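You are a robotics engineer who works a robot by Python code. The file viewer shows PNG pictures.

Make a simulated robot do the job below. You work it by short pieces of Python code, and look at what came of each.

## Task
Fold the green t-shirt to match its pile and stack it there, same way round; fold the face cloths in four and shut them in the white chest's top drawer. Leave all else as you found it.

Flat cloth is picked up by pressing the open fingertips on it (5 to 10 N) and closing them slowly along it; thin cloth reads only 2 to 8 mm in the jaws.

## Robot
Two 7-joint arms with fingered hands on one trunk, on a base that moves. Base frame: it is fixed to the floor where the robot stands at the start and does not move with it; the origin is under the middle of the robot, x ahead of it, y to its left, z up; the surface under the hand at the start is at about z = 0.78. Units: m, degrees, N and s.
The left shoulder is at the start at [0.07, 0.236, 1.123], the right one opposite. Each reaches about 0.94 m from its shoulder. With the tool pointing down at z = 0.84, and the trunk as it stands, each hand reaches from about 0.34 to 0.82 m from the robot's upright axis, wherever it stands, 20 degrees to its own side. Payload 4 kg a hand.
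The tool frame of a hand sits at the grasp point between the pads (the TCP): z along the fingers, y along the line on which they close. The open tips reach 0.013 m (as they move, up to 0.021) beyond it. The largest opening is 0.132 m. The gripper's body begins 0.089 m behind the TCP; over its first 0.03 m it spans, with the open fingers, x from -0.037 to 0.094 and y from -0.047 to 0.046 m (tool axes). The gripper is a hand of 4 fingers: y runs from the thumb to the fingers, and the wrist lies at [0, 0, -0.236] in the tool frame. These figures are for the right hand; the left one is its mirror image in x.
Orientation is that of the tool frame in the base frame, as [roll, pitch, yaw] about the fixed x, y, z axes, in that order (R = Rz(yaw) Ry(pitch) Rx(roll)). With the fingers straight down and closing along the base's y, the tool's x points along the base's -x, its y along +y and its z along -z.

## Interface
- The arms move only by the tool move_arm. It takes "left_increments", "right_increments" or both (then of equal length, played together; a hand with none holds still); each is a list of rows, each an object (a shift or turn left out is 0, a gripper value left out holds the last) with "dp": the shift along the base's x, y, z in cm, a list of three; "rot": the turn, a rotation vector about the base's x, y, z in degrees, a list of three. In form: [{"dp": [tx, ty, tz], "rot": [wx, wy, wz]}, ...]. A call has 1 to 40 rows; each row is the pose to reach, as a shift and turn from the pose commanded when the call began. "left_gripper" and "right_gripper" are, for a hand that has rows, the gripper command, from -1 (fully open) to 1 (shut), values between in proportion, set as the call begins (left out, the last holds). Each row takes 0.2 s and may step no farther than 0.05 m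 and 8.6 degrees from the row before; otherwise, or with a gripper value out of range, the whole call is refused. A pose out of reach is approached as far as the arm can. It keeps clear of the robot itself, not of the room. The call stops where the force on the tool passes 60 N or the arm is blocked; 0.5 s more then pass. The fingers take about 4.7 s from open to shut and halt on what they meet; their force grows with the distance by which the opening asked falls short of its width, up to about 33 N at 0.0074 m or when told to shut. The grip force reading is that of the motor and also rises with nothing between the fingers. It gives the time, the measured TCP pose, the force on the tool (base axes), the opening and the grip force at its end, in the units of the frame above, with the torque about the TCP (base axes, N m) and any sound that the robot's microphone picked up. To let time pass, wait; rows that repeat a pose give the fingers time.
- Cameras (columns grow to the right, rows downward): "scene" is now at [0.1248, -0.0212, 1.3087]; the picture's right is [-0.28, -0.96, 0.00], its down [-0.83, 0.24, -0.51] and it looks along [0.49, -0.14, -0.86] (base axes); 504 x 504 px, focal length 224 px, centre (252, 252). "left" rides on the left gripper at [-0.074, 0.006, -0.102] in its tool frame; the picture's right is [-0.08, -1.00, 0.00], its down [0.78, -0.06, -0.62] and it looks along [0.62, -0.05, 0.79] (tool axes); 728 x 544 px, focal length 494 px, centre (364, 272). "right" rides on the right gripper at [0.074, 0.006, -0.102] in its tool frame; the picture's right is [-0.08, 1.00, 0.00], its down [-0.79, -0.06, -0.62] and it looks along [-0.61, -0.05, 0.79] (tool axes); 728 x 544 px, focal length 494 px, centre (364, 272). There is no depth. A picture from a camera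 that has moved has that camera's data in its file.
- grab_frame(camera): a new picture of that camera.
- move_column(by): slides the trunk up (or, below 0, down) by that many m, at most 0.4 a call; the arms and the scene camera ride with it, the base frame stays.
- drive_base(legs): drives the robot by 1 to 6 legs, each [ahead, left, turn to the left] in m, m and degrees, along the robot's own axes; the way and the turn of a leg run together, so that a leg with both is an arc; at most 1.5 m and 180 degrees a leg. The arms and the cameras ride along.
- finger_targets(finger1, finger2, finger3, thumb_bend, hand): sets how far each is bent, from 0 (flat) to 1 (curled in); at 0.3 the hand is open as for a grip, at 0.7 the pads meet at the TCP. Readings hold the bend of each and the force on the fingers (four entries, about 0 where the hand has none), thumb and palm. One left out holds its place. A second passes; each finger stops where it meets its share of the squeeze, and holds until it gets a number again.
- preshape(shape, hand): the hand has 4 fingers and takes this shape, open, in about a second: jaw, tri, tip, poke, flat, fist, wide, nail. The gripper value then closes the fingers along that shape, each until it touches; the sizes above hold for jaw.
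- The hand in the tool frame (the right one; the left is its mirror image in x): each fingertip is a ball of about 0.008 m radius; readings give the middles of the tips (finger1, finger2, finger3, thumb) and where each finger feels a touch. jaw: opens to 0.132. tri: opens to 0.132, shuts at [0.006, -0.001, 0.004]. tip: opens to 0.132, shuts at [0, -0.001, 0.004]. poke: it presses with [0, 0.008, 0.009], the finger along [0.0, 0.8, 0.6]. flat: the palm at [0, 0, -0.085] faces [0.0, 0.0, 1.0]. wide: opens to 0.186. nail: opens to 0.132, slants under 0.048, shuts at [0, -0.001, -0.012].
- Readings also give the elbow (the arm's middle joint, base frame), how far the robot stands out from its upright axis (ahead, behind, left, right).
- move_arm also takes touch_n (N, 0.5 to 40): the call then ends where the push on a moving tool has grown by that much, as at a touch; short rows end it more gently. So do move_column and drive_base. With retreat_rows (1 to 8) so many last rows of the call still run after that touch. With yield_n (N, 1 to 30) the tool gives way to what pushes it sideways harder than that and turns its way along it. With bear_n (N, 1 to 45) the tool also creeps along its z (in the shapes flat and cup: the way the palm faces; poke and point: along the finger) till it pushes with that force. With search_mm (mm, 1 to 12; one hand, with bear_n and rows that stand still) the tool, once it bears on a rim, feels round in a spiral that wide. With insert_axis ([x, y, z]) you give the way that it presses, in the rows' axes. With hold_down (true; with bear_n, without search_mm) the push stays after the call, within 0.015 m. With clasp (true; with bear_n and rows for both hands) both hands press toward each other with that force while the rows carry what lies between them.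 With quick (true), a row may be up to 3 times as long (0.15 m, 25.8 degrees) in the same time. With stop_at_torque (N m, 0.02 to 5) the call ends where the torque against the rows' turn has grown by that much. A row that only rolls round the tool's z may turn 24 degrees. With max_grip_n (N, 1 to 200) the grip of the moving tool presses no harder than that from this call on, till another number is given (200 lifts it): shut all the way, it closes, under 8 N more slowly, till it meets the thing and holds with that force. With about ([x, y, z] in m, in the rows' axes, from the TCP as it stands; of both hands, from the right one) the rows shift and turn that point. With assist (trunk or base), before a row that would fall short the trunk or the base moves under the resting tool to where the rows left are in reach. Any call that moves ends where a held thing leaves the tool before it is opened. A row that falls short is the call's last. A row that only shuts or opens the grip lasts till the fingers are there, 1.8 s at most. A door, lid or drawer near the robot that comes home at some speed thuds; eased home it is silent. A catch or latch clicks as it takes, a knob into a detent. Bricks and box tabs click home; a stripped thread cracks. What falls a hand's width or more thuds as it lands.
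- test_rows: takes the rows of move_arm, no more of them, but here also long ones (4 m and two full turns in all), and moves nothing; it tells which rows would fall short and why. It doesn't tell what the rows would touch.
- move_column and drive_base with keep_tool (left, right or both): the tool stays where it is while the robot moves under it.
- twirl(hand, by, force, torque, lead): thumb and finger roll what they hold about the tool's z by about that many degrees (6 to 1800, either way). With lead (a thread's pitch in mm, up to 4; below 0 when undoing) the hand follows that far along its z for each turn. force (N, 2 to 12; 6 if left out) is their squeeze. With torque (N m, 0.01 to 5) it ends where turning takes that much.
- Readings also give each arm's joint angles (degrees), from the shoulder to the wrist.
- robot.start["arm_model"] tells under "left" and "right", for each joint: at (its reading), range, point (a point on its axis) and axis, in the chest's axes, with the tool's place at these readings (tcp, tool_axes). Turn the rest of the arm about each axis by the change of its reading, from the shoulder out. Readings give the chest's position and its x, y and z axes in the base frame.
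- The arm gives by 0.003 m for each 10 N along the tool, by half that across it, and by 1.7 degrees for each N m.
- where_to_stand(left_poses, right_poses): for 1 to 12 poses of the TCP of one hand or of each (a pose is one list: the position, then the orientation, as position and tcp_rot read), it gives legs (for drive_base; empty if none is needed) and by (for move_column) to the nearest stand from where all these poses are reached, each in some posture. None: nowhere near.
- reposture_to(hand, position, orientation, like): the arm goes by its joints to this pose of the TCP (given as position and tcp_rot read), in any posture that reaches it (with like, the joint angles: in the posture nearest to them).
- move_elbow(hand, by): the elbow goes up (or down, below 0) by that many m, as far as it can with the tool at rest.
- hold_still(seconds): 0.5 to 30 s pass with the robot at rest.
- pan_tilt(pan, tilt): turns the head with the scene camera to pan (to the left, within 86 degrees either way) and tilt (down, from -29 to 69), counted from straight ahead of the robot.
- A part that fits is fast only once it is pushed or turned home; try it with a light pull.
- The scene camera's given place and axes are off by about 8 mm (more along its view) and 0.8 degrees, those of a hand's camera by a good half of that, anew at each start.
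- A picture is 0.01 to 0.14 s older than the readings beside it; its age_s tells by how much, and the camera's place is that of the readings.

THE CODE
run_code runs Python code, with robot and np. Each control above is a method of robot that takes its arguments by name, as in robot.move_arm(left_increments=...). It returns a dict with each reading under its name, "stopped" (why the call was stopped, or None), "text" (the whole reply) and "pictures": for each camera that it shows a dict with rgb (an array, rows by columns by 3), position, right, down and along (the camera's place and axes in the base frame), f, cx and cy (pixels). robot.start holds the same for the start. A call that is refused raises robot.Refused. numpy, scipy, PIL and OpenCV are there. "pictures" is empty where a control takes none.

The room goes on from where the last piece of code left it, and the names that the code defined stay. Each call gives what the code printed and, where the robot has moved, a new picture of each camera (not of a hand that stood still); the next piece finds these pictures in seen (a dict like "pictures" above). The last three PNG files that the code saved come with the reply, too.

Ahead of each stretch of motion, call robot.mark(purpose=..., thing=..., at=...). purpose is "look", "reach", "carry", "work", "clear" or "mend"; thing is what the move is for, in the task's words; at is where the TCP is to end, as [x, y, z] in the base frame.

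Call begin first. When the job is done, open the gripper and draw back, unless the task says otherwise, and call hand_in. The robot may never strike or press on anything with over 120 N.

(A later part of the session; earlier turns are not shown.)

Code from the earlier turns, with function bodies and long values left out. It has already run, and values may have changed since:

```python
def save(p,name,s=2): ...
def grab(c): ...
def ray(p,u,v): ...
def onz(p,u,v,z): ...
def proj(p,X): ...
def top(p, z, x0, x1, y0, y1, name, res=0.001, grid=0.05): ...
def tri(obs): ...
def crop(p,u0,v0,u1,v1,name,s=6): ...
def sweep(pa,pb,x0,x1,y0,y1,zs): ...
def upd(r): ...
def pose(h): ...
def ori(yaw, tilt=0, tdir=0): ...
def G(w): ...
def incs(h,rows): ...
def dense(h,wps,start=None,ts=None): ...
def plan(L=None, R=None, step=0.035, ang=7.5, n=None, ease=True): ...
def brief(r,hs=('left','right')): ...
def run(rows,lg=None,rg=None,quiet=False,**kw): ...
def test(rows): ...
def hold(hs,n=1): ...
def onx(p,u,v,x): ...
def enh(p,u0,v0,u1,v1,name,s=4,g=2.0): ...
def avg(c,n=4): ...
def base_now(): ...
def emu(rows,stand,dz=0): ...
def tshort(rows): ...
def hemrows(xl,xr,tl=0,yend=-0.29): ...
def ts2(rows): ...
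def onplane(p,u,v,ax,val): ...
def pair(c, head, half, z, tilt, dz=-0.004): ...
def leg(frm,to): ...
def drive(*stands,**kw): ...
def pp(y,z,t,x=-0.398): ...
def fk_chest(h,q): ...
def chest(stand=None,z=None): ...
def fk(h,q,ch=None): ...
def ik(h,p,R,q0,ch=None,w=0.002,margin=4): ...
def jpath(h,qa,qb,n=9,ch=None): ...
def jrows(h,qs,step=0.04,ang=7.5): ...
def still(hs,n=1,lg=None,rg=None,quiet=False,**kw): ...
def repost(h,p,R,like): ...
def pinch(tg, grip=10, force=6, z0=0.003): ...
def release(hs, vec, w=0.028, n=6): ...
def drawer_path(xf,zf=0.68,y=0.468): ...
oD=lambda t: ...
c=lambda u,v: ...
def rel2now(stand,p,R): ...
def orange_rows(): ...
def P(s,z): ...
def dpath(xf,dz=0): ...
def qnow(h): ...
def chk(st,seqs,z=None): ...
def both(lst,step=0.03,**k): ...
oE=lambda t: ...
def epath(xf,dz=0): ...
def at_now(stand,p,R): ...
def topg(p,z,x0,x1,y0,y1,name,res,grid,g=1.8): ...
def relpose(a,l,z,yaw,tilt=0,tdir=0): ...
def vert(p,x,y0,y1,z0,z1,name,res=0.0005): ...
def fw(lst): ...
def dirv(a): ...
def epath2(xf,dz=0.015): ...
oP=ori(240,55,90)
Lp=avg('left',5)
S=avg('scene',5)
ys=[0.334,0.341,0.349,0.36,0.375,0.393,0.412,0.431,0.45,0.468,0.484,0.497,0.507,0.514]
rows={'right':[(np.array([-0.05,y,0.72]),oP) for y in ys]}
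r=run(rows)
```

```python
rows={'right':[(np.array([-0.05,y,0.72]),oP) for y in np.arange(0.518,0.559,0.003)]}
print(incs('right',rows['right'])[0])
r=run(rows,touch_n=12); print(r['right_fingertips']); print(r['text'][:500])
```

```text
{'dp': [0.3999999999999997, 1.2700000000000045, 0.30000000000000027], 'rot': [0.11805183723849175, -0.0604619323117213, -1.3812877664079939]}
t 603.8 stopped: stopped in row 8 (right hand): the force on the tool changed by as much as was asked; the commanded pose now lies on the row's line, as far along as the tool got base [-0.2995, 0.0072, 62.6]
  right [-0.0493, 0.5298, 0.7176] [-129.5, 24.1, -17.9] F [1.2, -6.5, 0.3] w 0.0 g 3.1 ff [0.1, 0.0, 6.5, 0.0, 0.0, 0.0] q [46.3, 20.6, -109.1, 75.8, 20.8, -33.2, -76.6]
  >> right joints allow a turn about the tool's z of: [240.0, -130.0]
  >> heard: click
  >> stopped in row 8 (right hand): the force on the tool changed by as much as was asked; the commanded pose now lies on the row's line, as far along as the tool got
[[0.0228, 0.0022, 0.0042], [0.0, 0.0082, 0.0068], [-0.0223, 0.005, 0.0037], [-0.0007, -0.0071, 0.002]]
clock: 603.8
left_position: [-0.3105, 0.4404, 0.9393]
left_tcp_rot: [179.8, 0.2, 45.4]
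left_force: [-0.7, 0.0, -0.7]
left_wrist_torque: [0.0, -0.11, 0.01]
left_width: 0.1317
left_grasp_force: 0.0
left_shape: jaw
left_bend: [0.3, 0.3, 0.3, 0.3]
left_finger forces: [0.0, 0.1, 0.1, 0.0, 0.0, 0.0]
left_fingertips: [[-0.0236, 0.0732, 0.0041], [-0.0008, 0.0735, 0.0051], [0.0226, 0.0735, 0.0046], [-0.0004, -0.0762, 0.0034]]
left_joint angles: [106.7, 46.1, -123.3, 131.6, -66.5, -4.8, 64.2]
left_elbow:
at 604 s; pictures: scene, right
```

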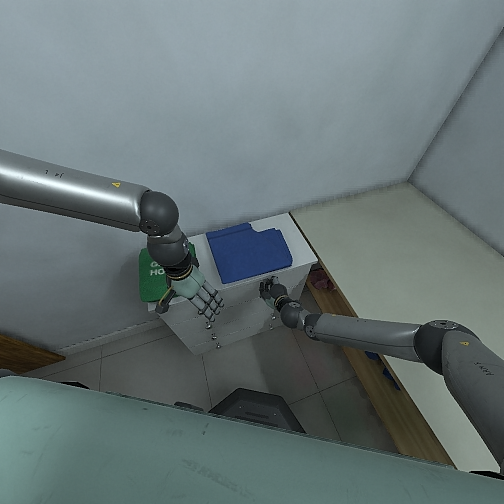

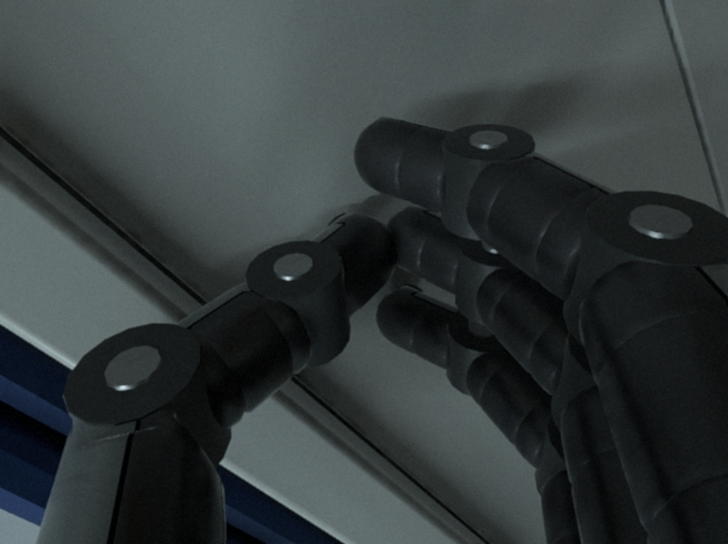

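```python
robot.mark(purpose='clear',thing="white chest's top drawer",at=[0.06,0.33,0.92])
R=[((-0.047,0.47,0.735),ori(240,52,90)),((-0.01,0.39,0.82),ori(241,32,90)),((0.06,0.33,0.92),ori(242,10,90))]
rows=plan(R=R,step=0.028); t=ts2(rows); print(t,len(rows['right']))
if 'every row' in t:
    r=run(rows,rg=-1)
    S=avg('scene',5); Rp=avg('right',4); Lp=avg('left',4)
    enh(S,130,200,340,380,'s_e.png',s=5,g=1.5)
    enh(Rp,0,0,728,544,'r_e.png',s=2,g=2.0)
```

```text
every row is in reach 14
t 607.1 stopped: None base [-0.2996, 0.0069, 62.5]
  right [0.0604, 0.3319, 0.9214] [-170.9, 4.6, -28.1] F [-0.1, -0.2, 0.1] w 0.132 g 0.1 ff [0.0, 0.0, 0.1, 0.0, 0.1, 0.0] q [81.1, 44.7, -94.5, 120.6, -76.9, -18.7, -15.5]
  >> right joints allow a turn about the tool's z of: [190.0, -160.0]
at 607 s; pictures: scene, right, s_e.png, r_e.png
```

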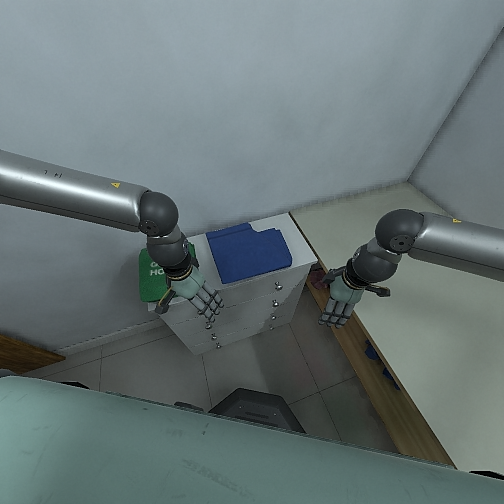

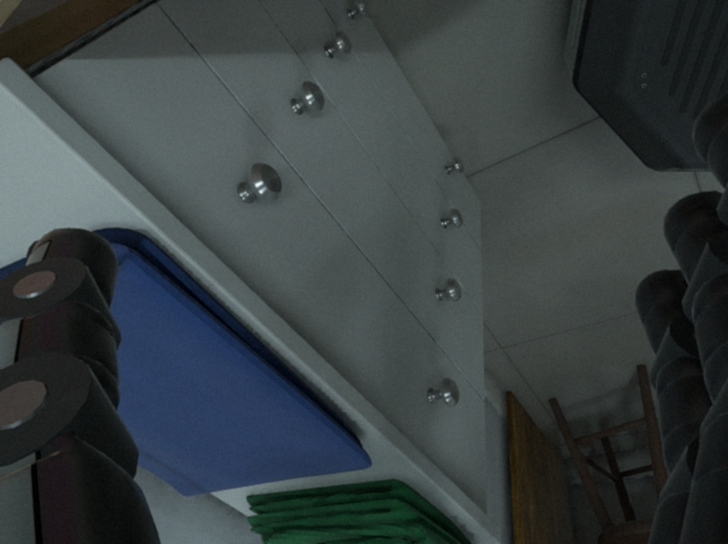

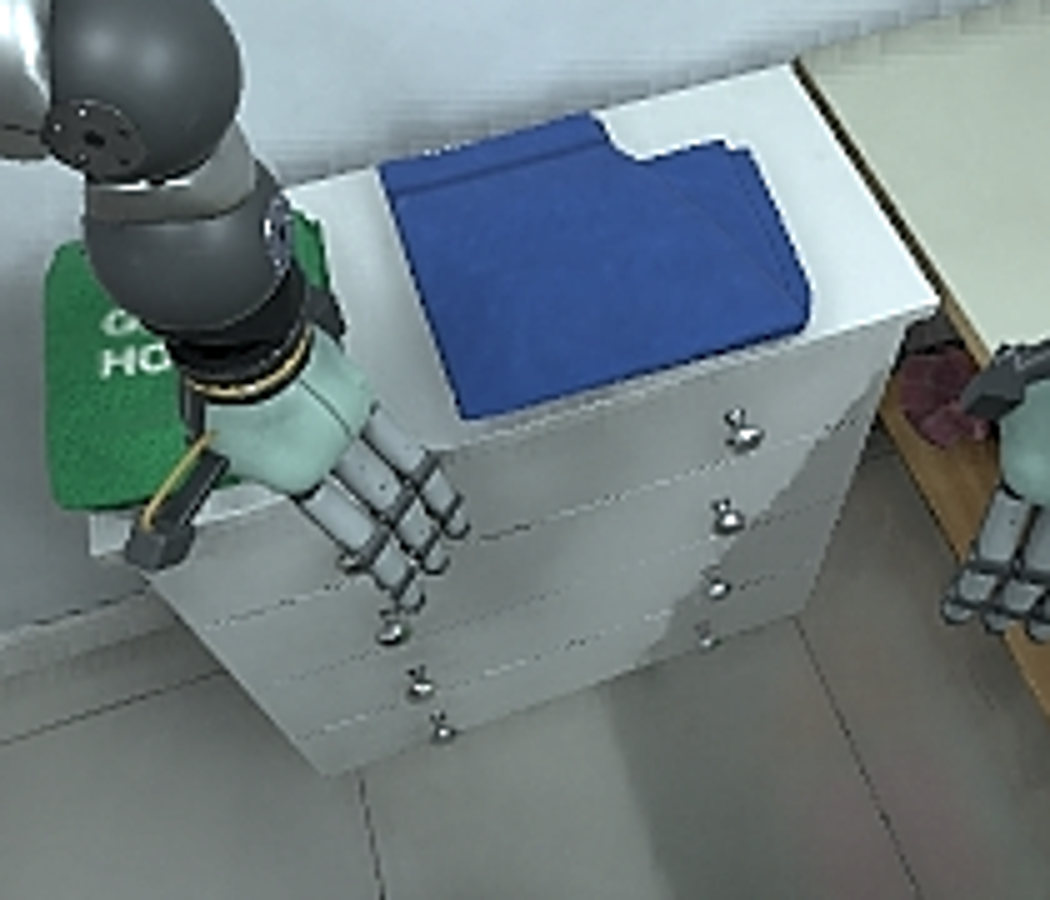

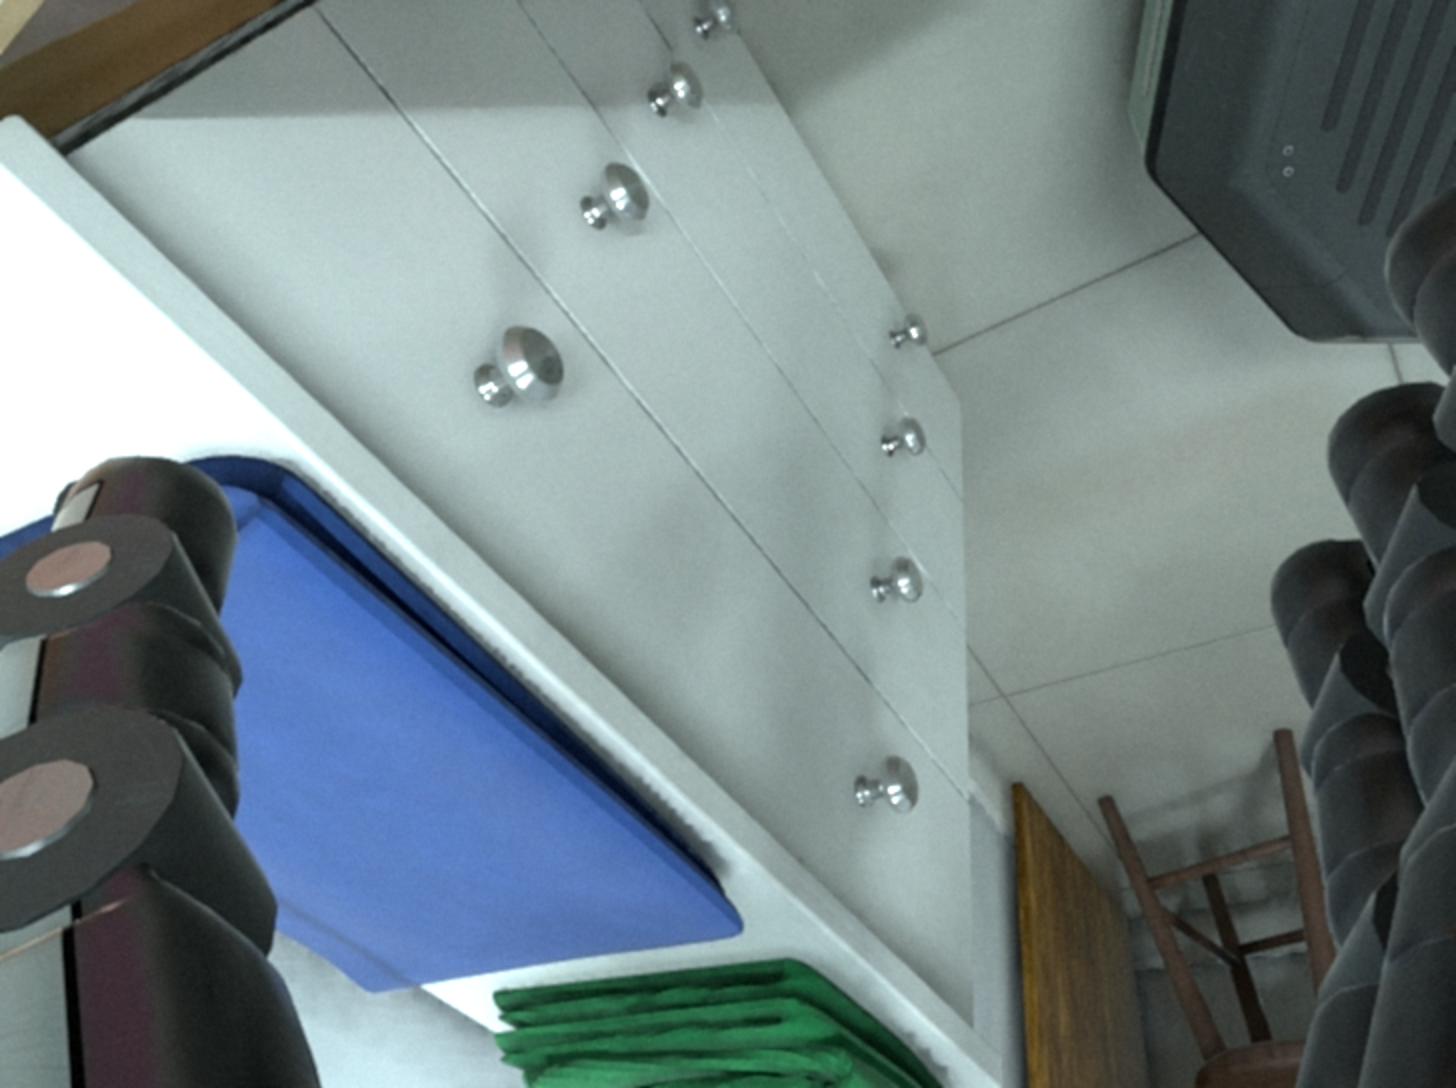

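Request:
hand_in()

```text
Handed in.
```

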